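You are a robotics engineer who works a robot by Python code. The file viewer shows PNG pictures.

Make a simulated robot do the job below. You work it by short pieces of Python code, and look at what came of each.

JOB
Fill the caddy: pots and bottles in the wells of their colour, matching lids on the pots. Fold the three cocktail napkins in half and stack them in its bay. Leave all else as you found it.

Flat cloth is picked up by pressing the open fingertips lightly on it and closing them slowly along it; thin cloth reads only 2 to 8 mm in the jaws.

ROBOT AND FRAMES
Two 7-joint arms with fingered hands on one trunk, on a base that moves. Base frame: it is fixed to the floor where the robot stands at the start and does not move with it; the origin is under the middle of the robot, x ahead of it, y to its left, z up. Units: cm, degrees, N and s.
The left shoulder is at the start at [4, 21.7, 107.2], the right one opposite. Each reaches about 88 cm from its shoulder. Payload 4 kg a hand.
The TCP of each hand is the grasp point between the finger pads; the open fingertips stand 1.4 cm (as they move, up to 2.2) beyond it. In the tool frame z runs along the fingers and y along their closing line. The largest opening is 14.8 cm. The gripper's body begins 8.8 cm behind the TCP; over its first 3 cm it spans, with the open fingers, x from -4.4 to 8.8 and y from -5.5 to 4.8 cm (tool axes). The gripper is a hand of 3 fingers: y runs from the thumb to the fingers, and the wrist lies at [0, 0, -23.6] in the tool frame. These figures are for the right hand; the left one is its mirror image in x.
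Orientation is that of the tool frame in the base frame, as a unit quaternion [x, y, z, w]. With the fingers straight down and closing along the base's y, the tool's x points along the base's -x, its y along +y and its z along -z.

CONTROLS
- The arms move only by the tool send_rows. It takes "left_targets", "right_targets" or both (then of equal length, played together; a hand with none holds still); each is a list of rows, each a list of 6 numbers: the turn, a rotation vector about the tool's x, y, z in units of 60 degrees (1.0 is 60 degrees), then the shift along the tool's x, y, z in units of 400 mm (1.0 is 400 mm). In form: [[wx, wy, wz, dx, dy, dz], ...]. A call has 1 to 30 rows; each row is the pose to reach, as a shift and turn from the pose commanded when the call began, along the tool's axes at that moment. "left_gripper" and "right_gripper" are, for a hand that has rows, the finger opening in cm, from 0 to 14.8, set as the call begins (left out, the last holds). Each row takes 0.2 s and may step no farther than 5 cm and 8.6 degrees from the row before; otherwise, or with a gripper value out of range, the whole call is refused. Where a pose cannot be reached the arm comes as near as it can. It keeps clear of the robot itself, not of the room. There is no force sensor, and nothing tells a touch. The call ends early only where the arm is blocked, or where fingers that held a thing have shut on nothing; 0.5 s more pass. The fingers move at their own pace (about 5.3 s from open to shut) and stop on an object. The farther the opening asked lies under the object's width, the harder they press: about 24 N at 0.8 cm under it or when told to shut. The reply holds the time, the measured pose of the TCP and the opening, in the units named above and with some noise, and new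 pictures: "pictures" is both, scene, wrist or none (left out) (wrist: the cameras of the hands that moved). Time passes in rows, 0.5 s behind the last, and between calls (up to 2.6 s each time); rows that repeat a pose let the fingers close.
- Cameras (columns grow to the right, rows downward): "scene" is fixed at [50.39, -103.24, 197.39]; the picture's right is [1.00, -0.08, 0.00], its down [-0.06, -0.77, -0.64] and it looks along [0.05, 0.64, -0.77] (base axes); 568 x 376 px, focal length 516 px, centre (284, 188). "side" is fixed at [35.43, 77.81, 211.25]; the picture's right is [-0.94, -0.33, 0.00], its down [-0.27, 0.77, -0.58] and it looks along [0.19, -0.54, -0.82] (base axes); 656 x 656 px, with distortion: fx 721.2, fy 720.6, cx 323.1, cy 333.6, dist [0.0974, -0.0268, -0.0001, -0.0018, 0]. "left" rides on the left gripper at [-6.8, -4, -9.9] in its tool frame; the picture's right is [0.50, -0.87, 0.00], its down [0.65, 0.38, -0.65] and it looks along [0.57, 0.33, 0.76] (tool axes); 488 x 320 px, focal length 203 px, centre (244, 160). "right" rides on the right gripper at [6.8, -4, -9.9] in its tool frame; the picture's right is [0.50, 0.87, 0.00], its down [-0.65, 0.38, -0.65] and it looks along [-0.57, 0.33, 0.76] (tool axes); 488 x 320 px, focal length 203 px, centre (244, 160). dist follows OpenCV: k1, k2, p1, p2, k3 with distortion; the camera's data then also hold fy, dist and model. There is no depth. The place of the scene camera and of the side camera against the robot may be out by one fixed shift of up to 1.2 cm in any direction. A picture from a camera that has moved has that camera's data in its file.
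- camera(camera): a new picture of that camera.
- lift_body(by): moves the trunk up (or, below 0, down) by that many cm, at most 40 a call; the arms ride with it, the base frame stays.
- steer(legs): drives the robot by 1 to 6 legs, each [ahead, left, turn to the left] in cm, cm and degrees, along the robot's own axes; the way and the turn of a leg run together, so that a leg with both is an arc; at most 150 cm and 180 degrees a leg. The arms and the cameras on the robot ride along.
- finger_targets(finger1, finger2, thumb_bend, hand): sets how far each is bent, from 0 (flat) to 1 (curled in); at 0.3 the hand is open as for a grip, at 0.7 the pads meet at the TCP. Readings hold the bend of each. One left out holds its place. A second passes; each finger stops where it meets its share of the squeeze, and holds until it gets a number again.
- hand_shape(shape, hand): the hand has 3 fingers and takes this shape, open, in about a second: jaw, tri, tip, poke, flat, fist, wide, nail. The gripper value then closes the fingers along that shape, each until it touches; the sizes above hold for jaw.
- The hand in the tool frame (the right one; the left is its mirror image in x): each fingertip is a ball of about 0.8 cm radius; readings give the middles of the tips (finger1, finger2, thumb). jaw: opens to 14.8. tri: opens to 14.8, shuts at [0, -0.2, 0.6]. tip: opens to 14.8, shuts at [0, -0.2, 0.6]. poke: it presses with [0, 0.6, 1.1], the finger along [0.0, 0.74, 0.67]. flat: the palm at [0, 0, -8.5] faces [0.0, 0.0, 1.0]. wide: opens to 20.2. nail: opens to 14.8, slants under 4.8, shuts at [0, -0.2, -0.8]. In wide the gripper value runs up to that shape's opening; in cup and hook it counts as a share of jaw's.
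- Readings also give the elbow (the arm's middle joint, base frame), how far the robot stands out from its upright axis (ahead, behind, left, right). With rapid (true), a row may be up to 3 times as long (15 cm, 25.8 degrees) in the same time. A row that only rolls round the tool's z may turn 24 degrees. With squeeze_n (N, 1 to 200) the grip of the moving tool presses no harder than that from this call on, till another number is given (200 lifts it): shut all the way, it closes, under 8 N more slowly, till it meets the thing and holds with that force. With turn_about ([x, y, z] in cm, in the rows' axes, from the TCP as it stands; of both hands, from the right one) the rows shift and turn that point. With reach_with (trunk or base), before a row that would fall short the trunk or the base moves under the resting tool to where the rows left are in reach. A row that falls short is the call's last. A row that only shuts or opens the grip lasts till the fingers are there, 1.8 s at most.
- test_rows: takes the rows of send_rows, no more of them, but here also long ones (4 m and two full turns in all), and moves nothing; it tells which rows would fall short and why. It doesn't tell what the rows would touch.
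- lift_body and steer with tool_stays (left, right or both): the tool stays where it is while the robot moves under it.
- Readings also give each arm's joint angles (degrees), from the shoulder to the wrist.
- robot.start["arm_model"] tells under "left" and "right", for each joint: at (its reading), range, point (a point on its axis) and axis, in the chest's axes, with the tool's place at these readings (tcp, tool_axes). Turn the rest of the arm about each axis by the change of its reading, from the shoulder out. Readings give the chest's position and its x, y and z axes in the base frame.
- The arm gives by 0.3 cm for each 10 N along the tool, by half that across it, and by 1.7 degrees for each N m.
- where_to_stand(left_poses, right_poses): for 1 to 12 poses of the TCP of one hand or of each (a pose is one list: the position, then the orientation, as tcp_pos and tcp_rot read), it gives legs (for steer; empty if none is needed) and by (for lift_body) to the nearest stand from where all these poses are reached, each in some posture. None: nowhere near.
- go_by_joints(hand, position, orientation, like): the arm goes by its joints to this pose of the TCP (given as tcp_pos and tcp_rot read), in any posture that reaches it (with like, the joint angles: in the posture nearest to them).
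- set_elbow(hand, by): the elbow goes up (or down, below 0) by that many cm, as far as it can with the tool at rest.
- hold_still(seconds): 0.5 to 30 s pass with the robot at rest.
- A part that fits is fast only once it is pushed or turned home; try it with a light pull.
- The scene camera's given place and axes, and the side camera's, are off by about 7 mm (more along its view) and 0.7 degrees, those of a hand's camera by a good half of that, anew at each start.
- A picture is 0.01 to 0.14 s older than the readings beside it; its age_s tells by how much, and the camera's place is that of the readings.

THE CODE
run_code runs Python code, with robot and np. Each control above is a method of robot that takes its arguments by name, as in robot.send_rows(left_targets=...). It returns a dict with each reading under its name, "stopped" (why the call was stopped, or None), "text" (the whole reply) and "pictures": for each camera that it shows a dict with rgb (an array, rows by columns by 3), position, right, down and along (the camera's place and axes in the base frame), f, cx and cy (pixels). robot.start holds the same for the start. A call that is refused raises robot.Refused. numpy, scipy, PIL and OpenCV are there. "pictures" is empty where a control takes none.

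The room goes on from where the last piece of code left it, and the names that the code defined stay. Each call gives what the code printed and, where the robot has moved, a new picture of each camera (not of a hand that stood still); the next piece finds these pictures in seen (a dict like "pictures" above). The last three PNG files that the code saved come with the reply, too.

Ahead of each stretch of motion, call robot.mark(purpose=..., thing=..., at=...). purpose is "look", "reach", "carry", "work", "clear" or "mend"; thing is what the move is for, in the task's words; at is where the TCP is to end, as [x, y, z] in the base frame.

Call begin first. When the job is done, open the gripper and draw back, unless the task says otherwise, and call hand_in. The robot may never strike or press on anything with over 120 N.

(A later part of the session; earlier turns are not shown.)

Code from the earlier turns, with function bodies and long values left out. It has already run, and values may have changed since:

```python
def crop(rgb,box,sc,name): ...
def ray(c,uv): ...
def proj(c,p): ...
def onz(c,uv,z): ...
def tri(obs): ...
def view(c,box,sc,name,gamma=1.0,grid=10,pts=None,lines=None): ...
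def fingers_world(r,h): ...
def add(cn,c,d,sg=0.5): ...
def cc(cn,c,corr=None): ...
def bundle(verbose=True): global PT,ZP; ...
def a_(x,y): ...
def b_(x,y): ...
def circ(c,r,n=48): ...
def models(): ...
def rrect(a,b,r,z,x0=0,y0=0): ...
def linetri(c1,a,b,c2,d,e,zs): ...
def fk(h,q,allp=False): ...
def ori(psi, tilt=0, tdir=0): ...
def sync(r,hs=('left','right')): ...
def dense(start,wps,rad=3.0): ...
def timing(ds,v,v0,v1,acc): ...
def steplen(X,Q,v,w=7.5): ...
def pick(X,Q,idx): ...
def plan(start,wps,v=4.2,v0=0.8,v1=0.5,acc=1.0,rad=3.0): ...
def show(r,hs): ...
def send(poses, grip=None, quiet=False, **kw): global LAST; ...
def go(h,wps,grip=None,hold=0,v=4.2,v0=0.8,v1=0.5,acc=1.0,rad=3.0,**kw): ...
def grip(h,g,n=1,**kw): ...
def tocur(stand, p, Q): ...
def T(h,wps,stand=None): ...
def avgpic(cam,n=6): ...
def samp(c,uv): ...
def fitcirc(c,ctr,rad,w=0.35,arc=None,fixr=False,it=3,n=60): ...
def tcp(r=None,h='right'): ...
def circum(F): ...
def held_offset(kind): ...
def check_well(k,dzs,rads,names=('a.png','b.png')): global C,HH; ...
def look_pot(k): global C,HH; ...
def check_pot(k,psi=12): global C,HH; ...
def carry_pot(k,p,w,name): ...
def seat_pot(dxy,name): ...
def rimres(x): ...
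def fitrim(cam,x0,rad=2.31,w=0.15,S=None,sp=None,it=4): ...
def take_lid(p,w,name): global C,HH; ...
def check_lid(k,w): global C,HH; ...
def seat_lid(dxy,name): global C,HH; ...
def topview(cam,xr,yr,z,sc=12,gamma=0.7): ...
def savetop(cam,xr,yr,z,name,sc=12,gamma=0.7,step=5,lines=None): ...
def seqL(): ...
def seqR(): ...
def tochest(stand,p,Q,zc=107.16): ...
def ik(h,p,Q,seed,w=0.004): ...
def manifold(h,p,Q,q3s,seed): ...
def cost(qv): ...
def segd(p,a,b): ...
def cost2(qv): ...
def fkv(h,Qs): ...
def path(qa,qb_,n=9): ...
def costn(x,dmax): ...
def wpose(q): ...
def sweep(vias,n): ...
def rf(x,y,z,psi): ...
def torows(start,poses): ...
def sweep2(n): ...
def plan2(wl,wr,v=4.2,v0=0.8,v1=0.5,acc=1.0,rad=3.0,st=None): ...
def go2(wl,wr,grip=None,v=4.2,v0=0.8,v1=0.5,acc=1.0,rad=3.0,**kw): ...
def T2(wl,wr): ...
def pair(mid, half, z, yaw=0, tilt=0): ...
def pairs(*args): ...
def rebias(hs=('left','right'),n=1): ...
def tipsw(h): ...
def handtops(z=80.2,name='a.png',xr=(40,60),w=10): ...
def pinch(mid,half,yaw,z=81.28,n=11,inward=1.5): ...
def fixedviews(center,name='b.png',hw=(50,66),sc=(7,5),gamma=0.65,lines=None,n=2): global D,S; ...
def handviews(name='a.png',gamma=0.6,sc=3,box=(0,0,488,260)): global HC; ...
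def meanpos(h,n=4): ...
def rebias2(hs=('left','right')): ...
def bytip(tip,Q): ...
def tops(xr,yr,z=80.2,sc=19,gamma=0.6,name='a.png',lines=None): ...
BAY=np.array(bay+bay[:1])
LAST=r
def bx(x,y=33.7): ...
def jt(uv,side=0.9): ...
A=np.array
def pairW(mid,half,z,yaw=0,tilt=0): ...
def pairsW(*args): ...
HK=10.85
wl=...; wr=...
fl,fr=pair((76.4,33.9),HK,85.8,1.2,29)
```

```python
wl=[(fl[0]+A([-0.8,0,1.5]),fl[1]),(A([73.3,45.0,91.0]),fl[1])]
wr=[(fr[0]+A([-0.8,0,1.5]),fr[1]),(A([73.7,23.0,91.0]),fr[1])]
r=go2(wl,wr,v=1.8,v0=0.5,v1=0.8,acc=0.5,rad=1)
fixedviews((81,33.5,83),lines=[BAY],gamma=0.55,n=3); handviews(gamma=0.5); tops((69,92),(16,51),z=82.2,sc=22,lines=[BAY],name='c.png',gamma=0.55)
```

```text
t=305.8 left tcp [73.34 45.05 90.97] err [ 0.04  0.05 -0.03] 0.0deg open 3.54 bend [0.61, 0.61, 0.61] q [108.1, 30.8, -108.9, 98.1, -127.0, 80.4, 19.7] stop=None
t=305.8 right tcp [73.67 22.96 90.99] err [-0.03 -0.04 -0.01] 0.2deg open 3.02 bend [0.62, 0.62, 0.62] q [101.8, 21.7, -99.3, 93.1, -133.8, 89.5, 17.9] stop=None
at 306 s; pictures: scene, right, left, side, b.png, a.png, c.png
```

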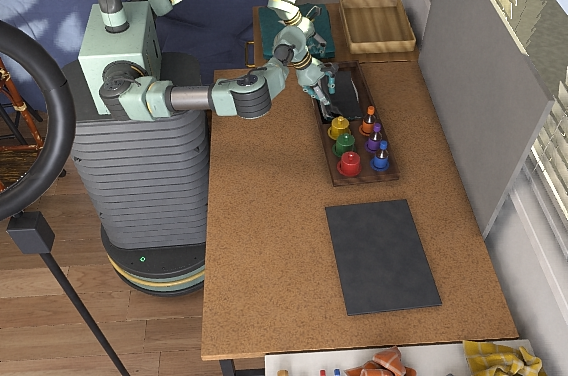

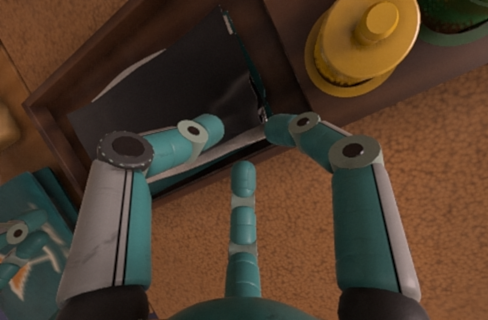

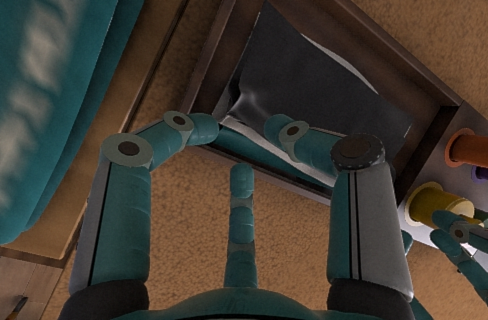

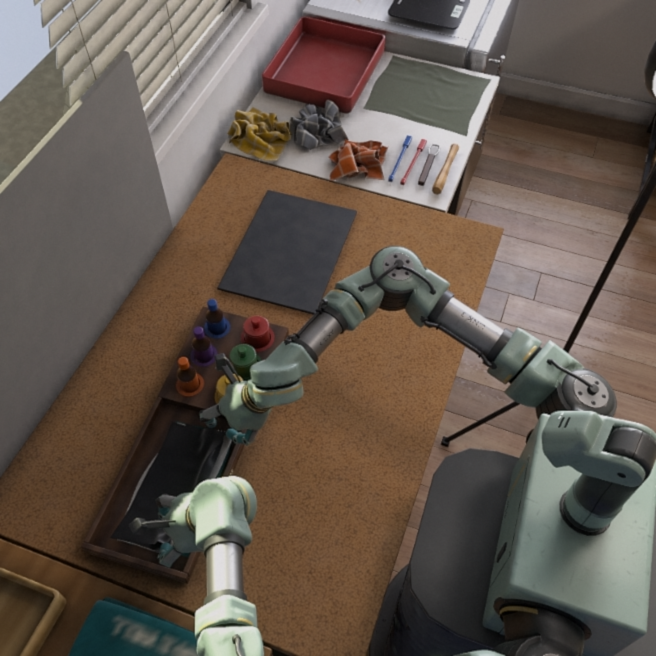

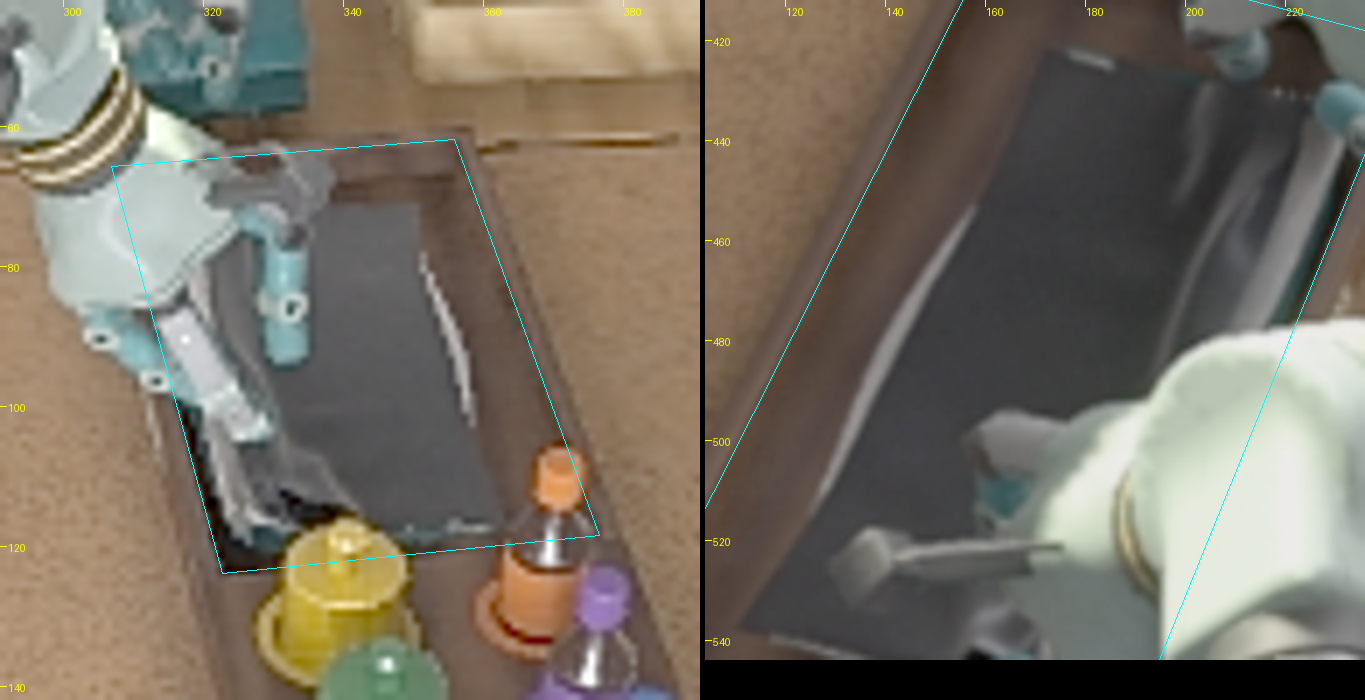

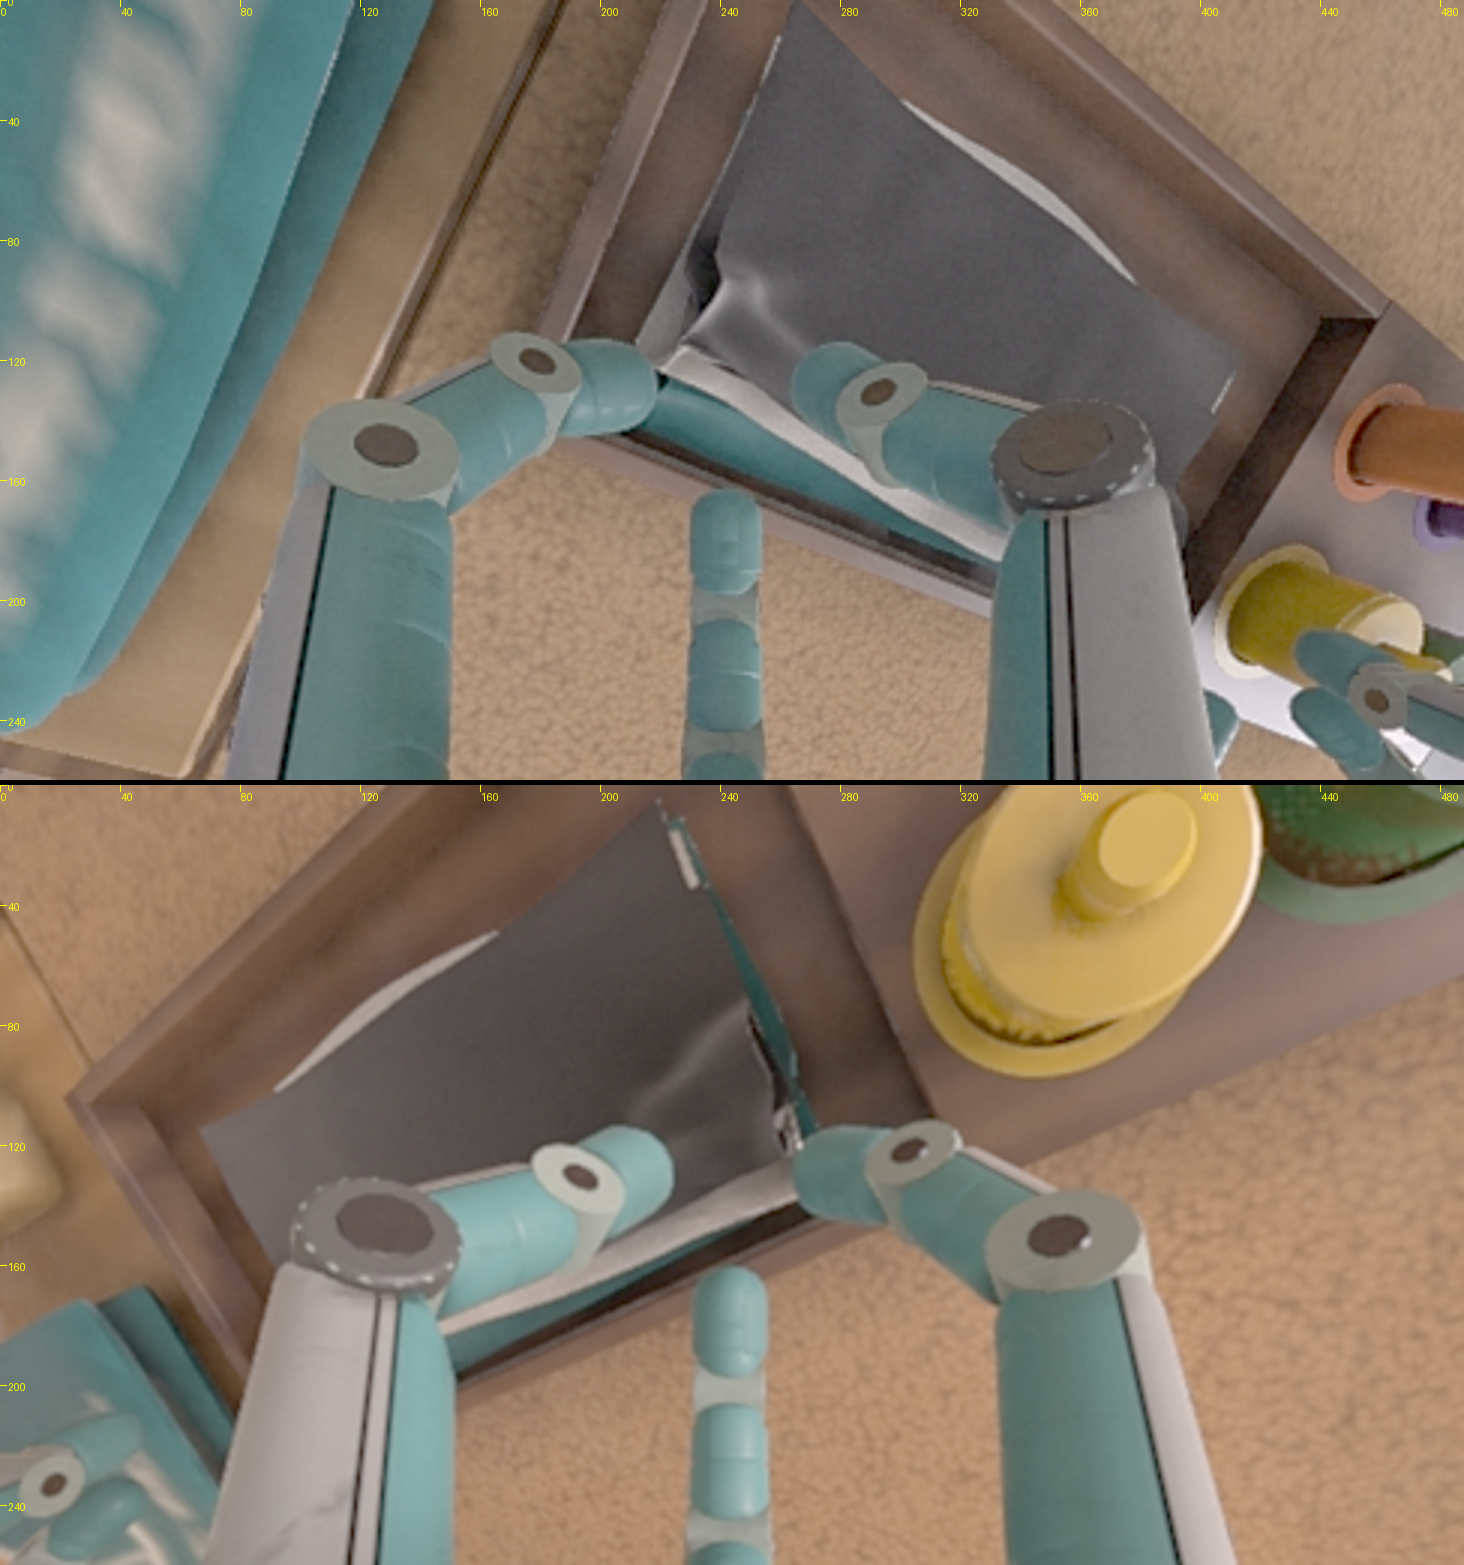

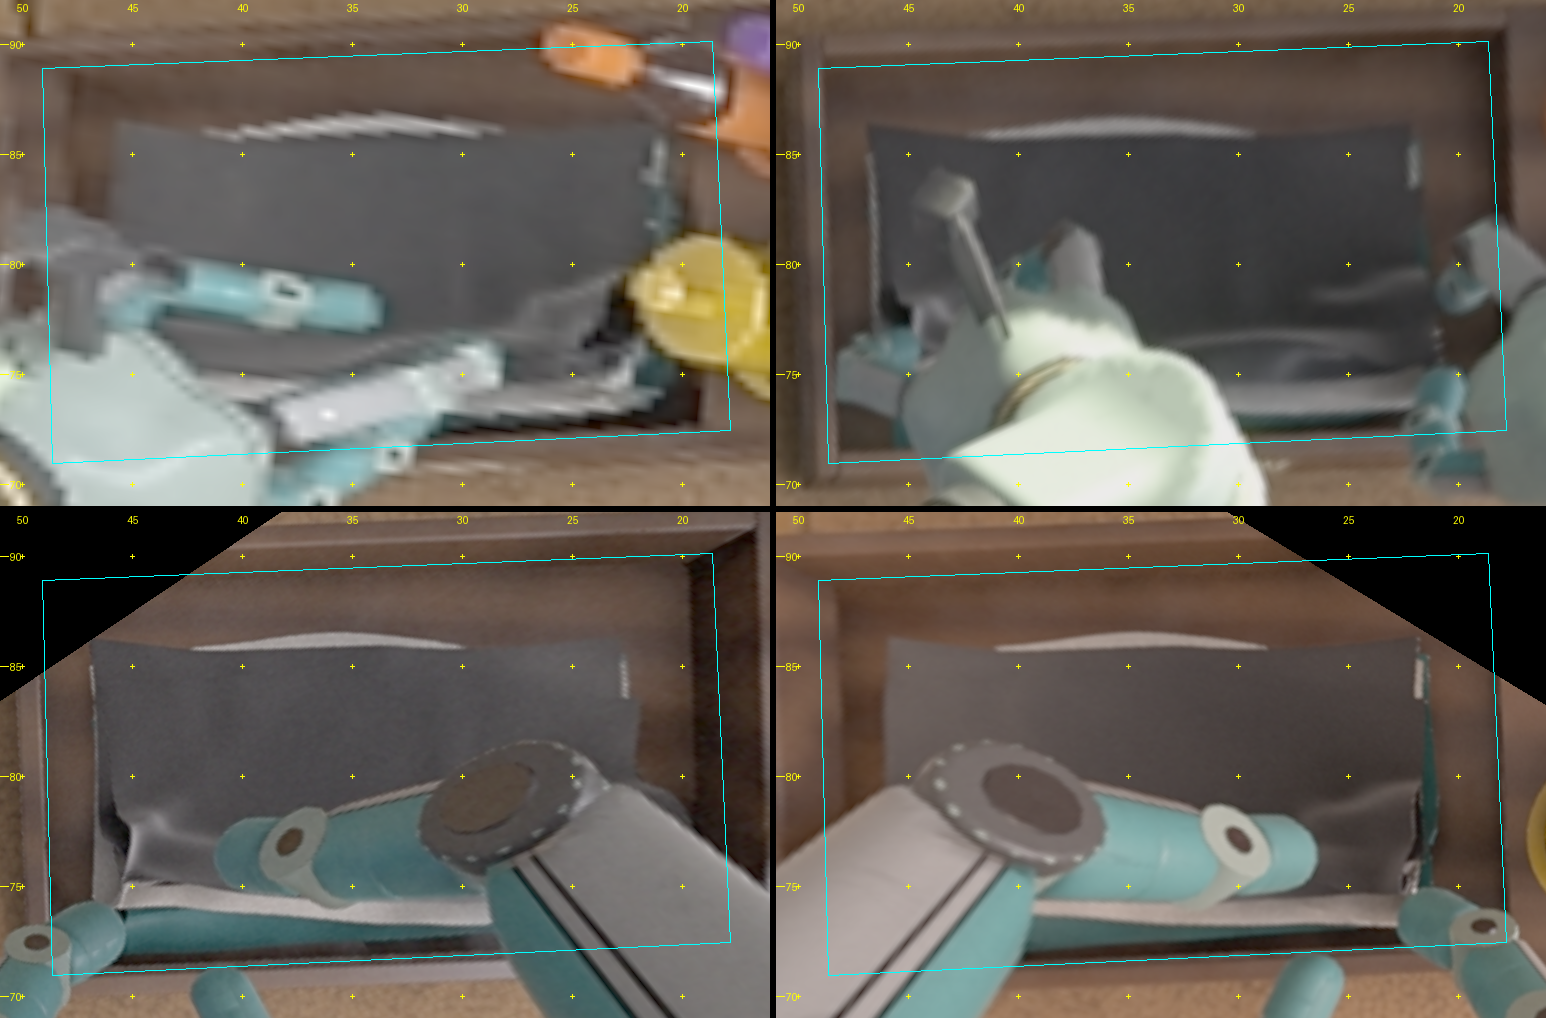

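```python
Lc=cc('left',avgpic('left',10)); Rc=cc('right',avgpic('right',10))
def enh(c,box,sc,name,lo=None,hi=None):
    g=np.asarray(c['frgb'] if 'frgb' in c else c['rgb'],float).mean(2)[box[1]:box[3],box[0]:box[2]]
    m=np.median(g); lo=m-9 if lo is None else lo; hi=m+12 if hi is None else hi
    full=np.zeros(c['rgb'].shape,np.uint8); full[box[1]:box[3],box[0]:box[2]]=np.clip((g-lo)/(hi-lo)*255,0,255)[...,None]
    view(full,box,sc,name,1.0,grid=10); return m
print(enh(Lc,(215,0,420,170),7,'a.png',22,48)); print(enh(Rc,(60,0,275,170),7,'b.png',18,50))
```

```text
33.699999999999996
31.5
at 306 s; pictures: a.png, b.png
```

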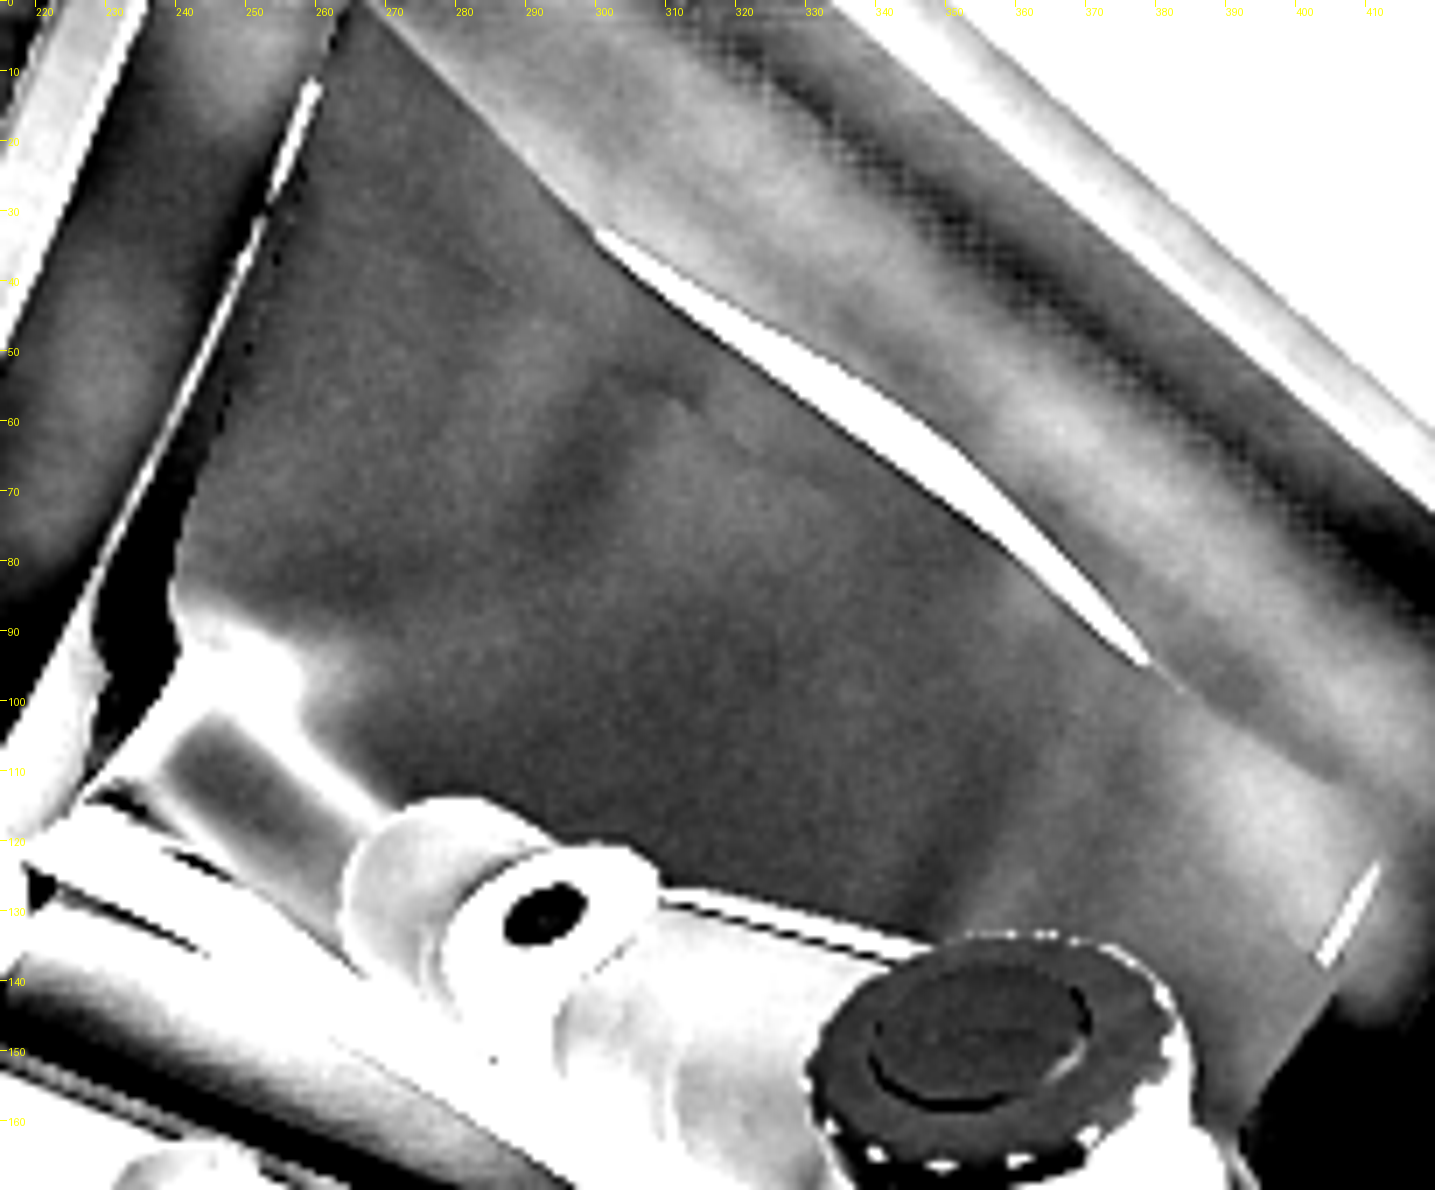

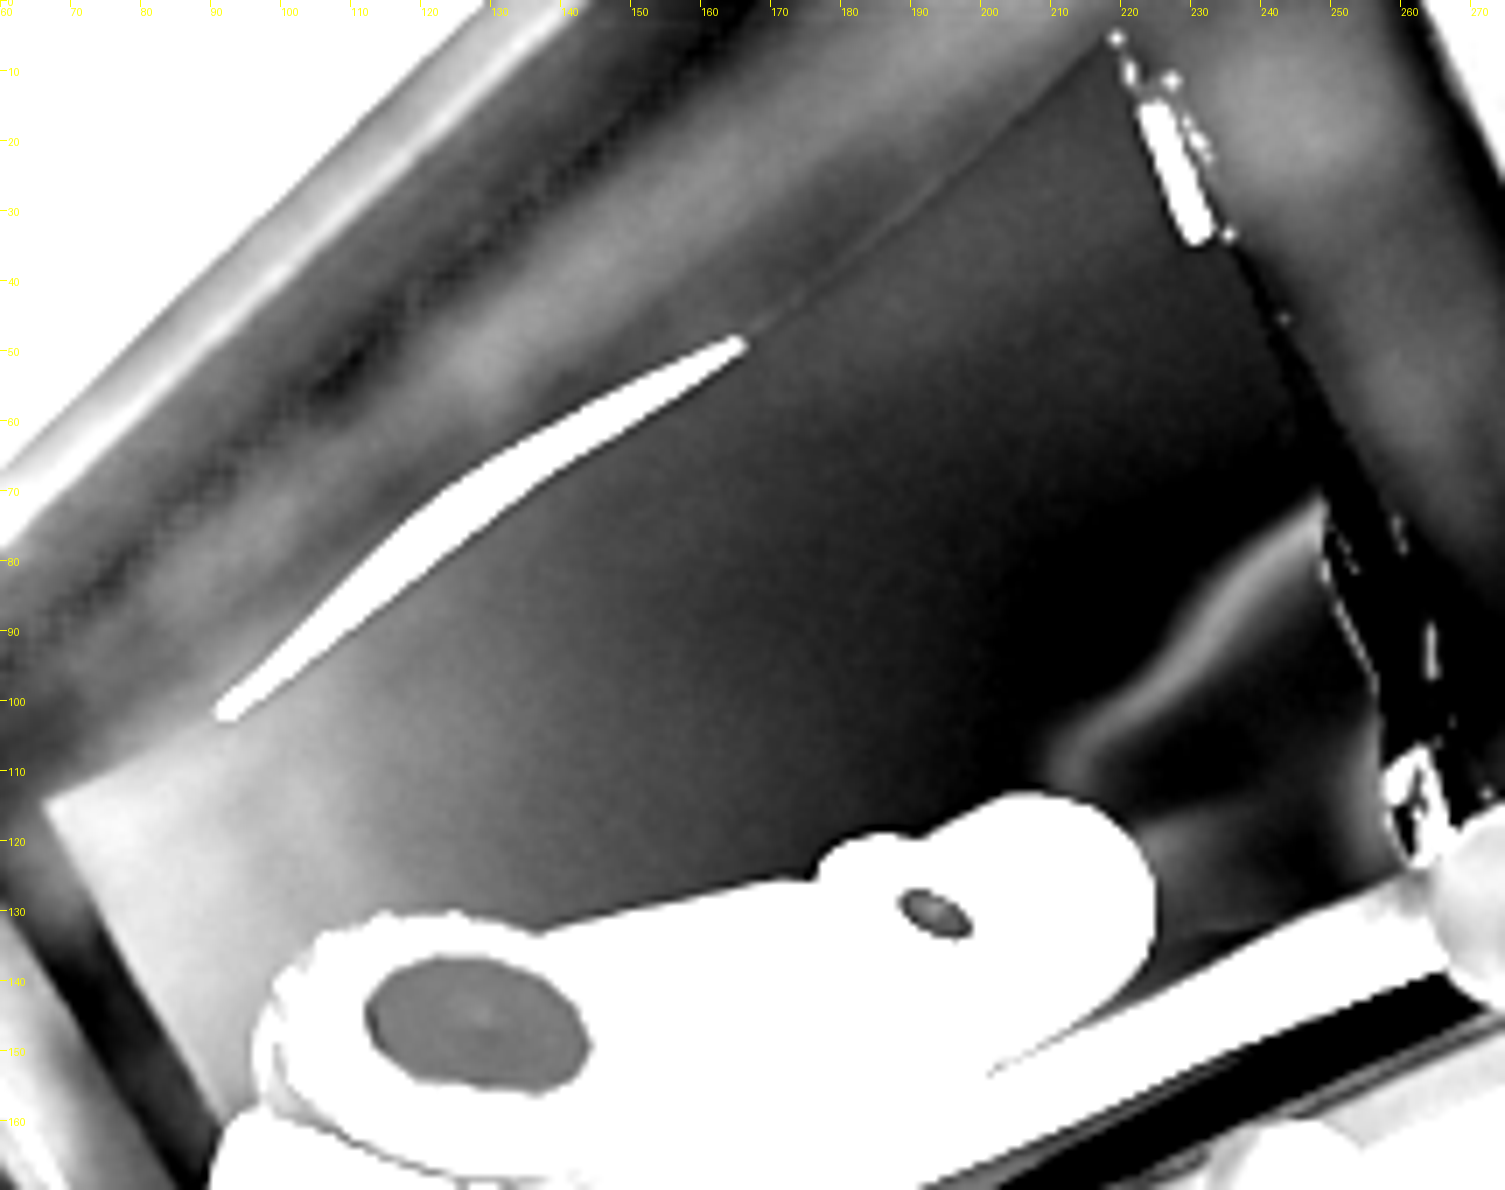

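```python
Qp=ori(121,19,1); tt=A(LAST['right_fingertips'][1])
w=[bytip([77.8,24.0,86.6],Qp),bytip([78.5,23.9,84.2],Qp),bytip([80.3,23.9,84.05],Qp)]
print(T('right',w))
robot.mark(purpose='work',thing='black napkin',at=list(np.round(w[-1][0],1)))
r=go('right',w,v=1.1,v0=0.8,v1=0.35,acc=0.4,rad=0.6)
print(tipsw('right'))
fixedviews((81,33.5,83),lines=[BAY],gamma=0.55,n=3); handviews(gamma=0.5); tops((69,92),(16,51),z=82.2,sc=22,lines=[BAY],name='c.png',gamma=0.55)
```

```text
every row is in reach
right fingertips at the last pose, as now bent (base frame): [[82.2, 20.4, 84.7], [80.3, 23.9, 84.1], [84.0, 23.9, 85.4]]
t=308.6 right tcp [82.02 22.76 85.29] err [-0.   -0.04  0.06] 0.2deg open 3.02 bend [0.62, 0.62, 0.62] q [94.2, 8.9, -98.8, 52.7, -120.1, 85.5, -9.7] stop=None
[[82.22 20.46 84.71]
 [80.3  23.87 84.11]
 [84.04 23.89 85.43]]
at 309 s; pictures: scene, right, side, b.png, a.png, c.png
```

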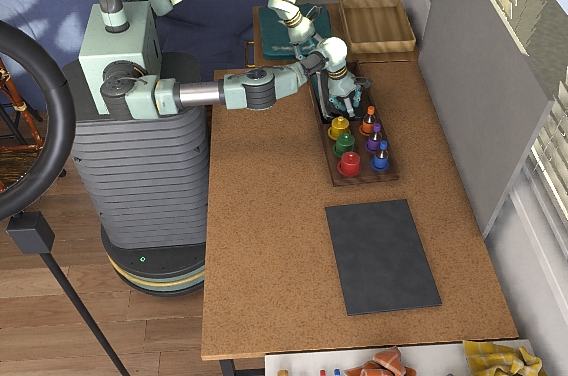

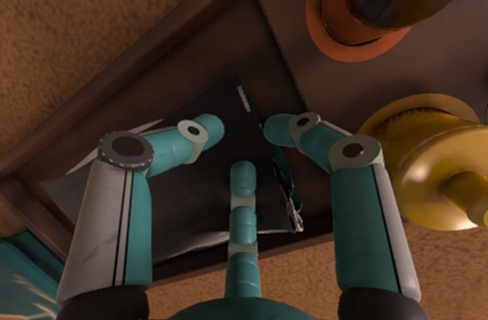

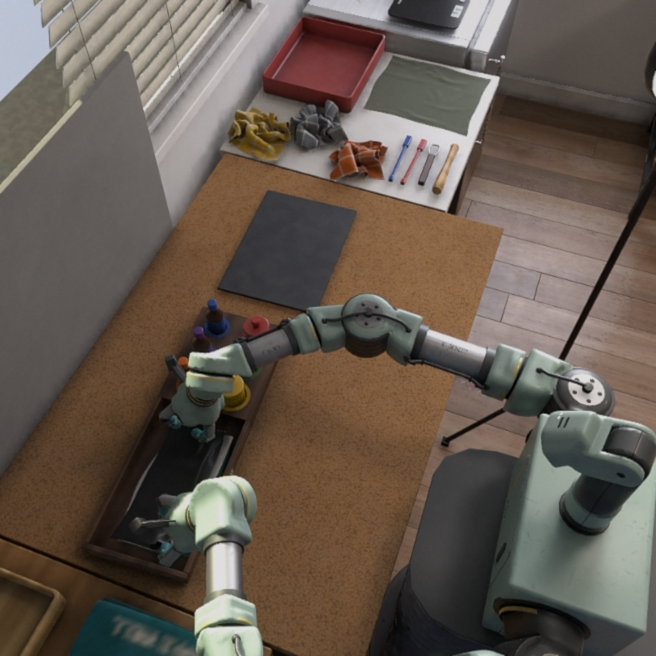

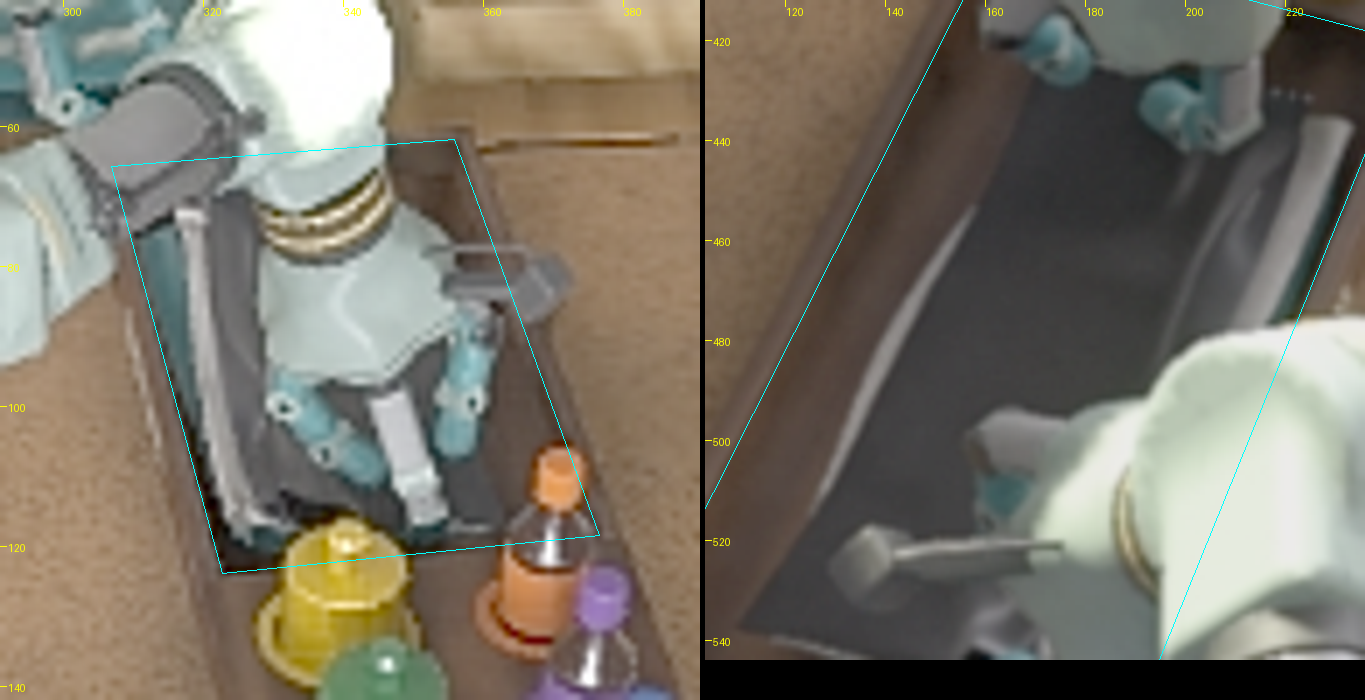

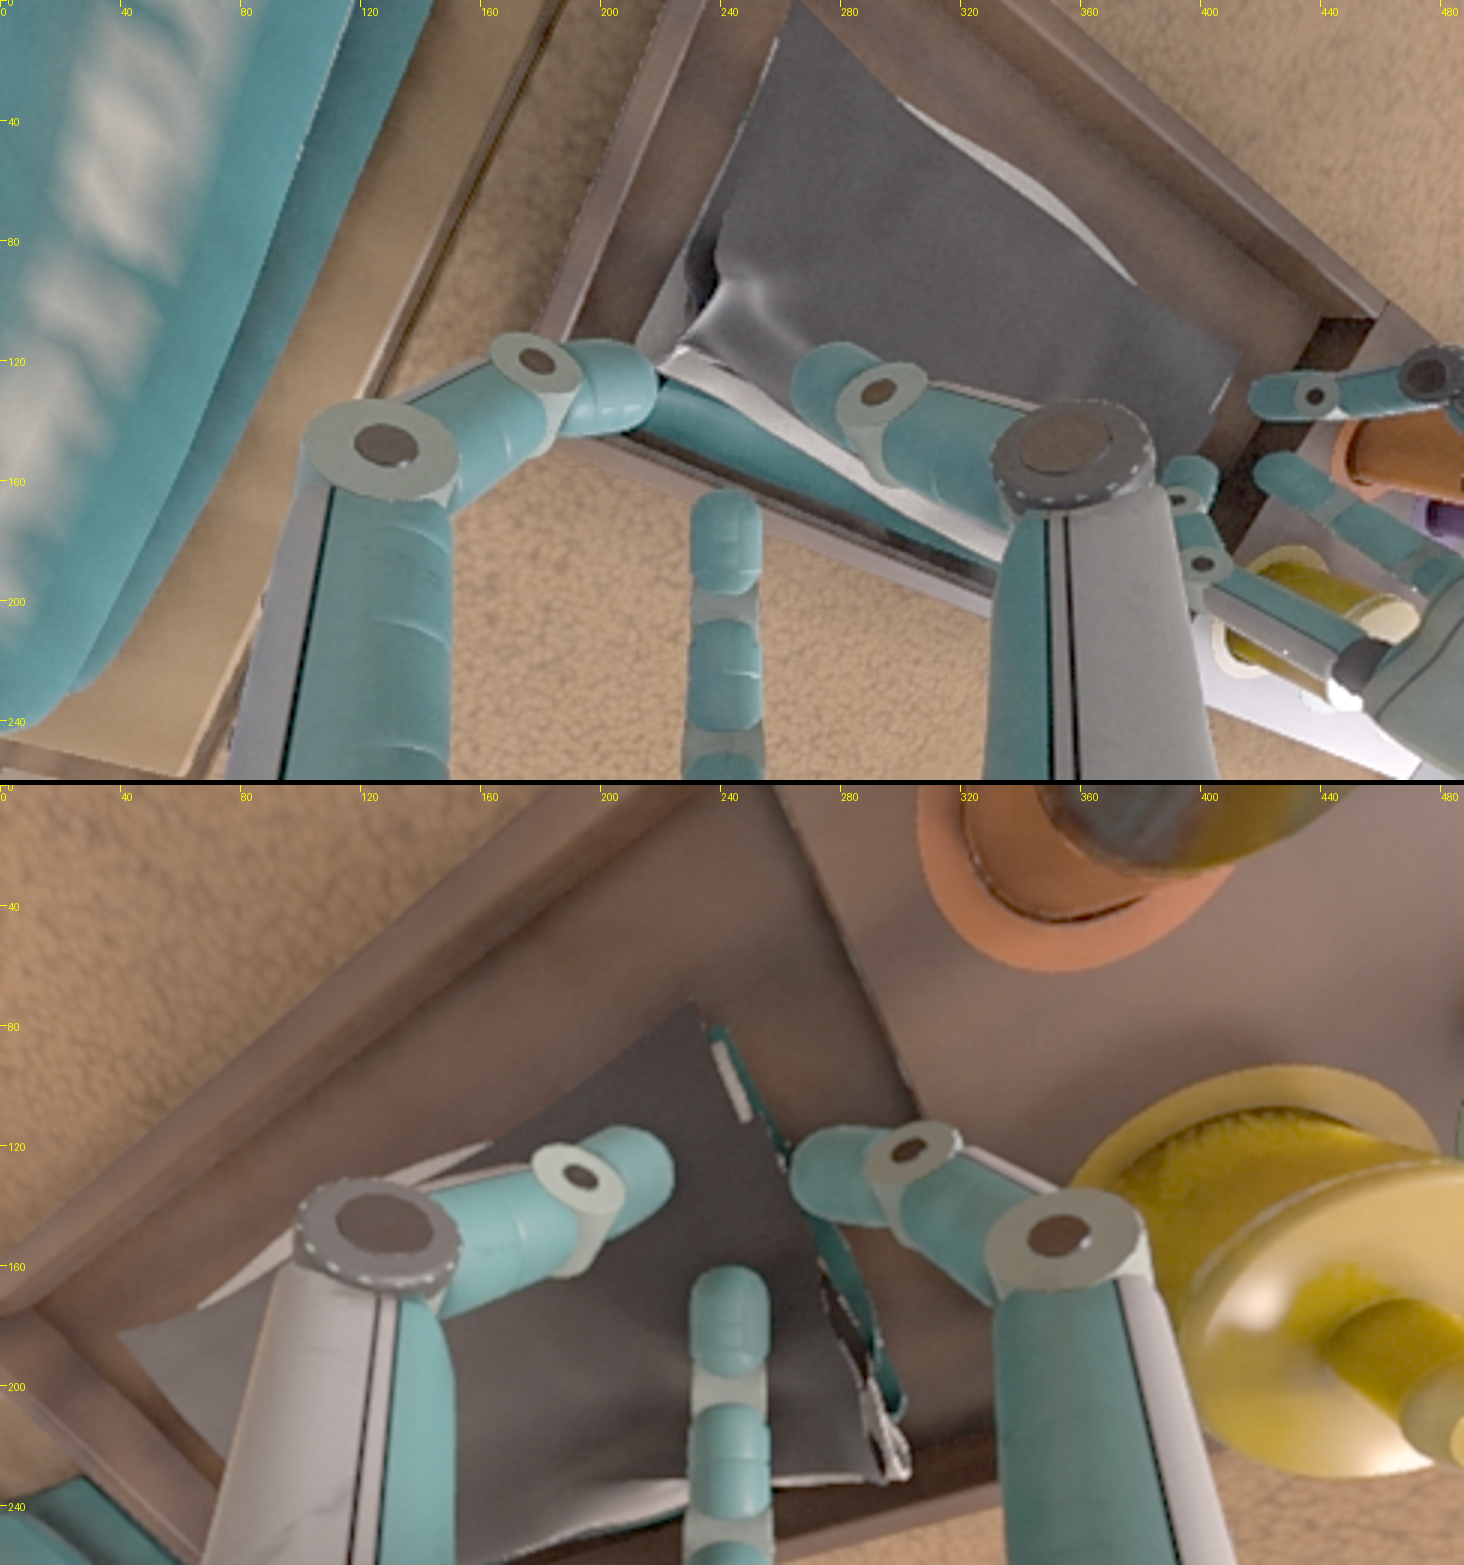

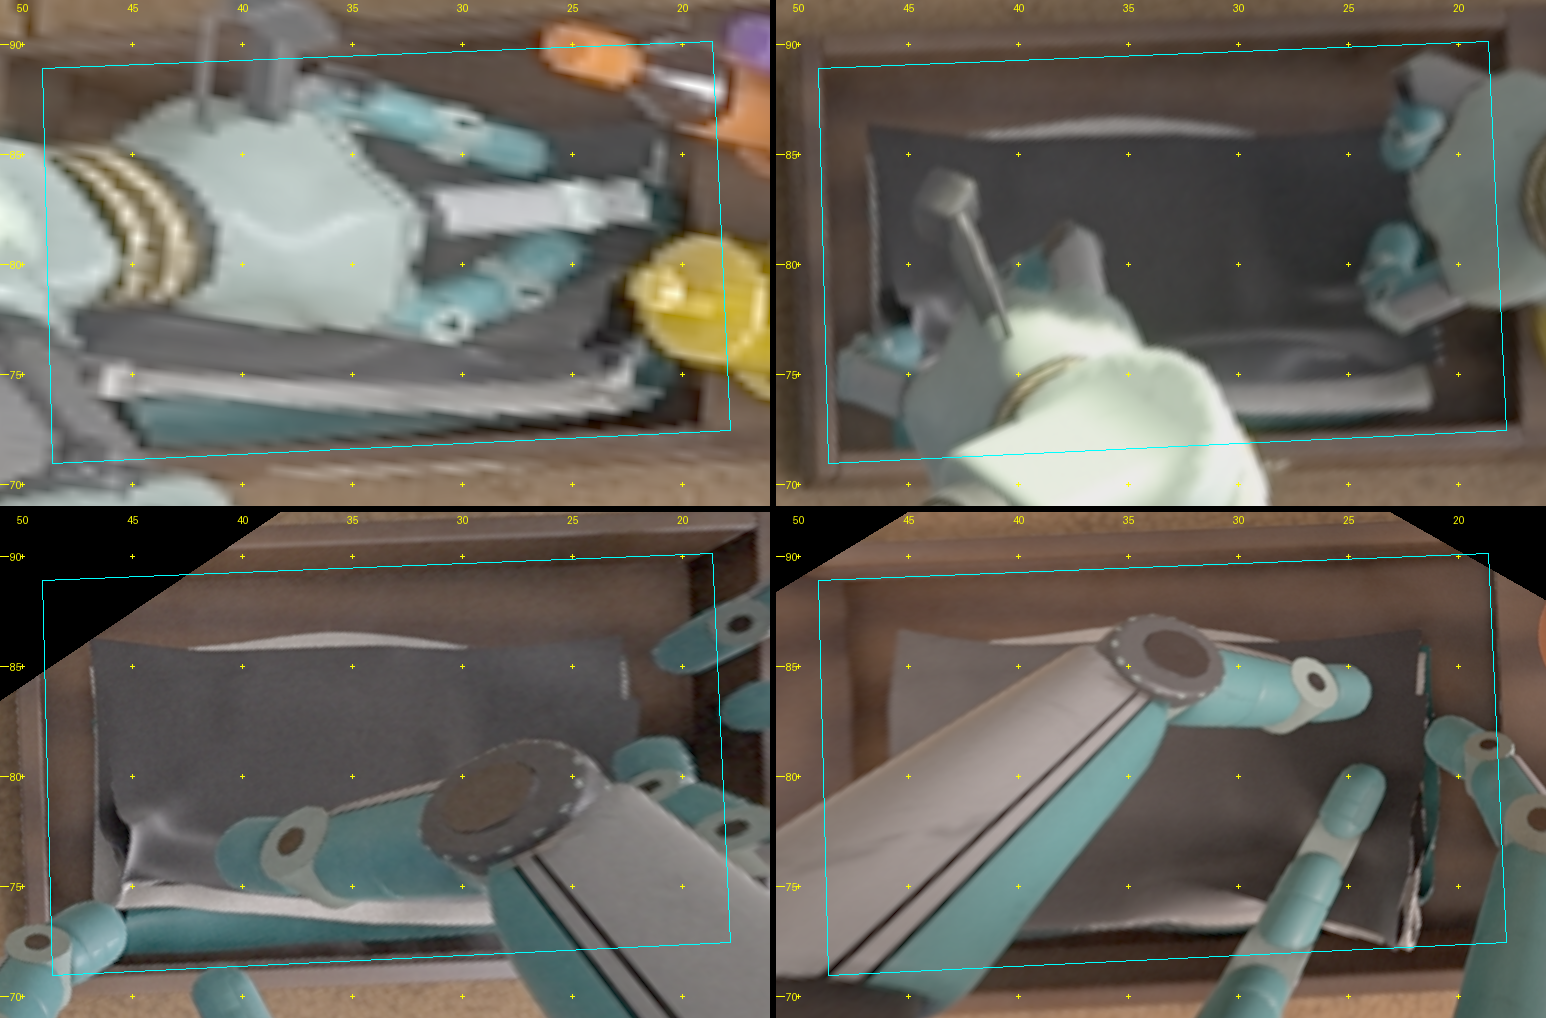

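```python
R3=cc('right',avgpic('right',6)); L3=cc('left',avgpic('left',6))
view(R3,(215,60,310,240),6,'a.png',0.45,grid=10); view(L3,(380,105,430,165),14,'b.png',0.45,grid=5); view(Rc,(205,0,275,130),8,'c.png',0.45,grid=10)
print(tri([(R3,A([230.5,72.])),(Rc,A([219,4.])),(L3,A([413.5,118.]))]))
print(tri([(R3,A([247.5,112.])),(Rc,A([230,34.5])),(L3,A([403,137.5]))]))
print(tri([(R3,A([240.5,80.])),(Rc,A([226.5,10.5]))]))
```

```text
(array([86.77, 21.91, 81.41]), [array([-0.2, -0.1]), array([0.2, 0.3]), array([ 0.2, -0.1])])
(array([83.75, 22.04, 81.71]), [array([-0.6, -0.2]), array([0.4, 0.3]), array([ 0.2, -0. ])])
(array([85.96, 21.51, 81.37]), [array([-0.,  0.]), array([ 0., -0.])])
at 309 s; pictures: a.png, b.png, c.png
```

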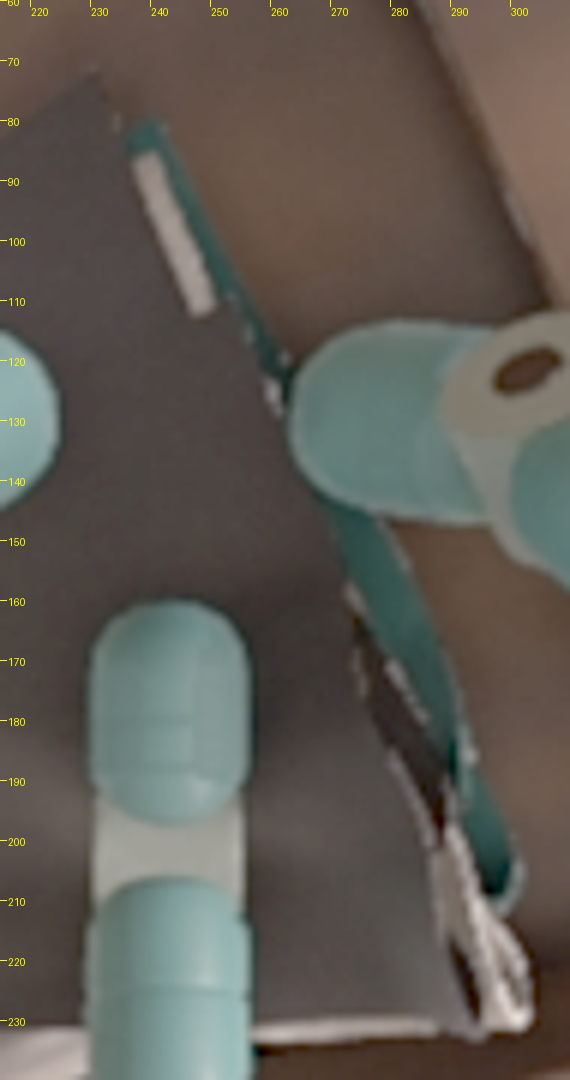

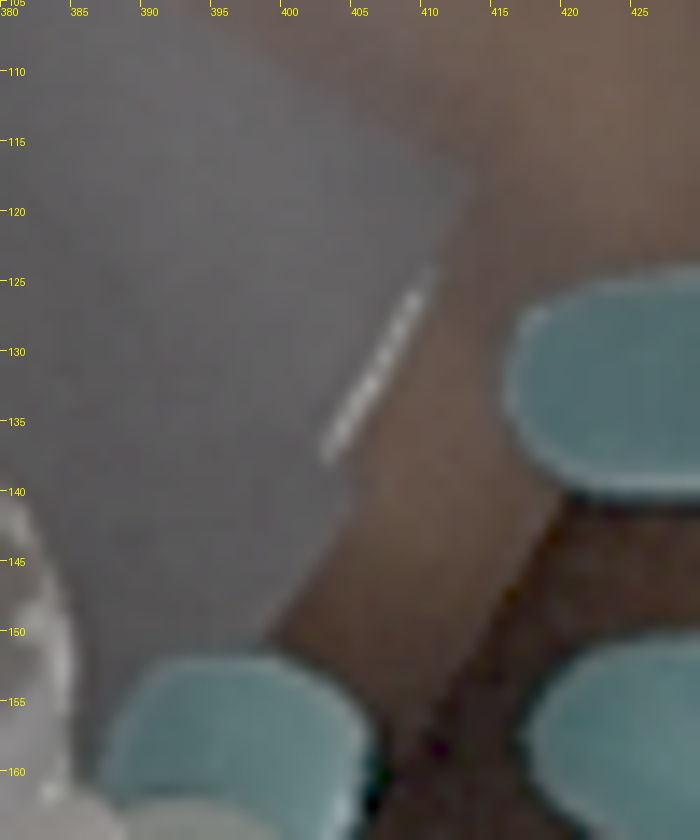

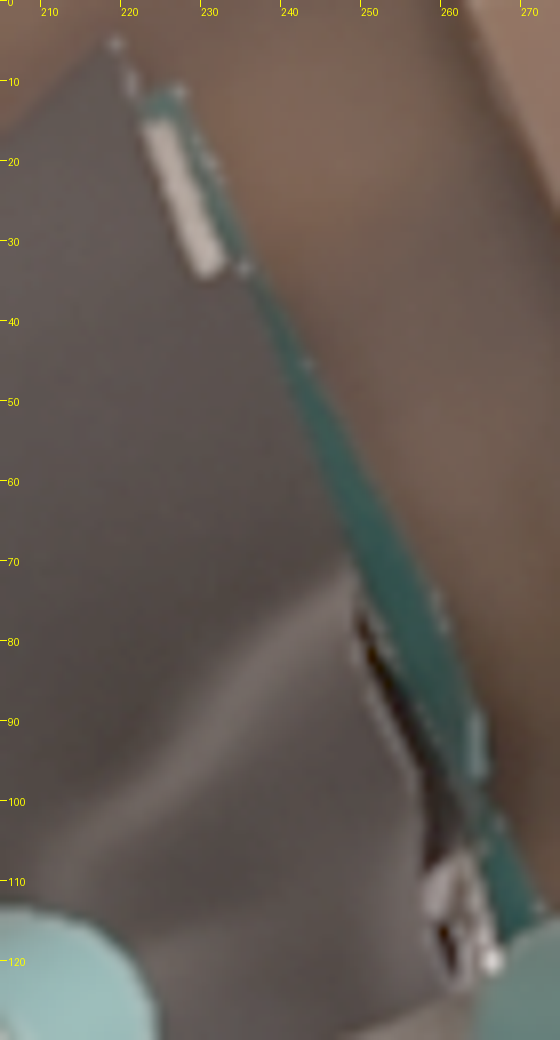

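```python
ps=[bytip(p,Qp) for p in ([80.6,23.8,83.5],[80.9,23.7,83.0],[81.2,23.7,82.75],[81.55,23.7,82.66],[81.9,23.7,82.62],[82.25,23.7,82.6])]
robot.mark(purpose='work',thing='black napkin',at=list(np.round(ps[-1][0],1)))
r=send({'right':ps}); print(tipsw('right'))
R4=cc('right',avgpic('right',5)); L4=cc('left',avgpic('left',5))
view(R4,(190,60,330,260),5,'a.png',0.45,grid=10); savetop(R4,(72,90),(18,34),81.7,'b.png',sc=45,gamma=0.45,step=2); savetop(L4,(72,90),(18,49),81.7,'c.png',sc=32,gamma=0.45,step=2)
```

```text
t=311.0 right tcp [83.99 22.59 83.8 ] err [ 0.02 -0.01  0.02] 0.2deg open 3.02 bend [0.62, 0.62, 0.62] q [91.9, 4.9, -98.3, 41.9, -118.5, 83.6, -15.8] stop=None
[[84.19 20.29 83.22]
 [82.27 23.7  82.62]
 [86.01 23.72 83.94]]
at 311 s; pictures: scene, right, side, a.png, b.png, c.png
```

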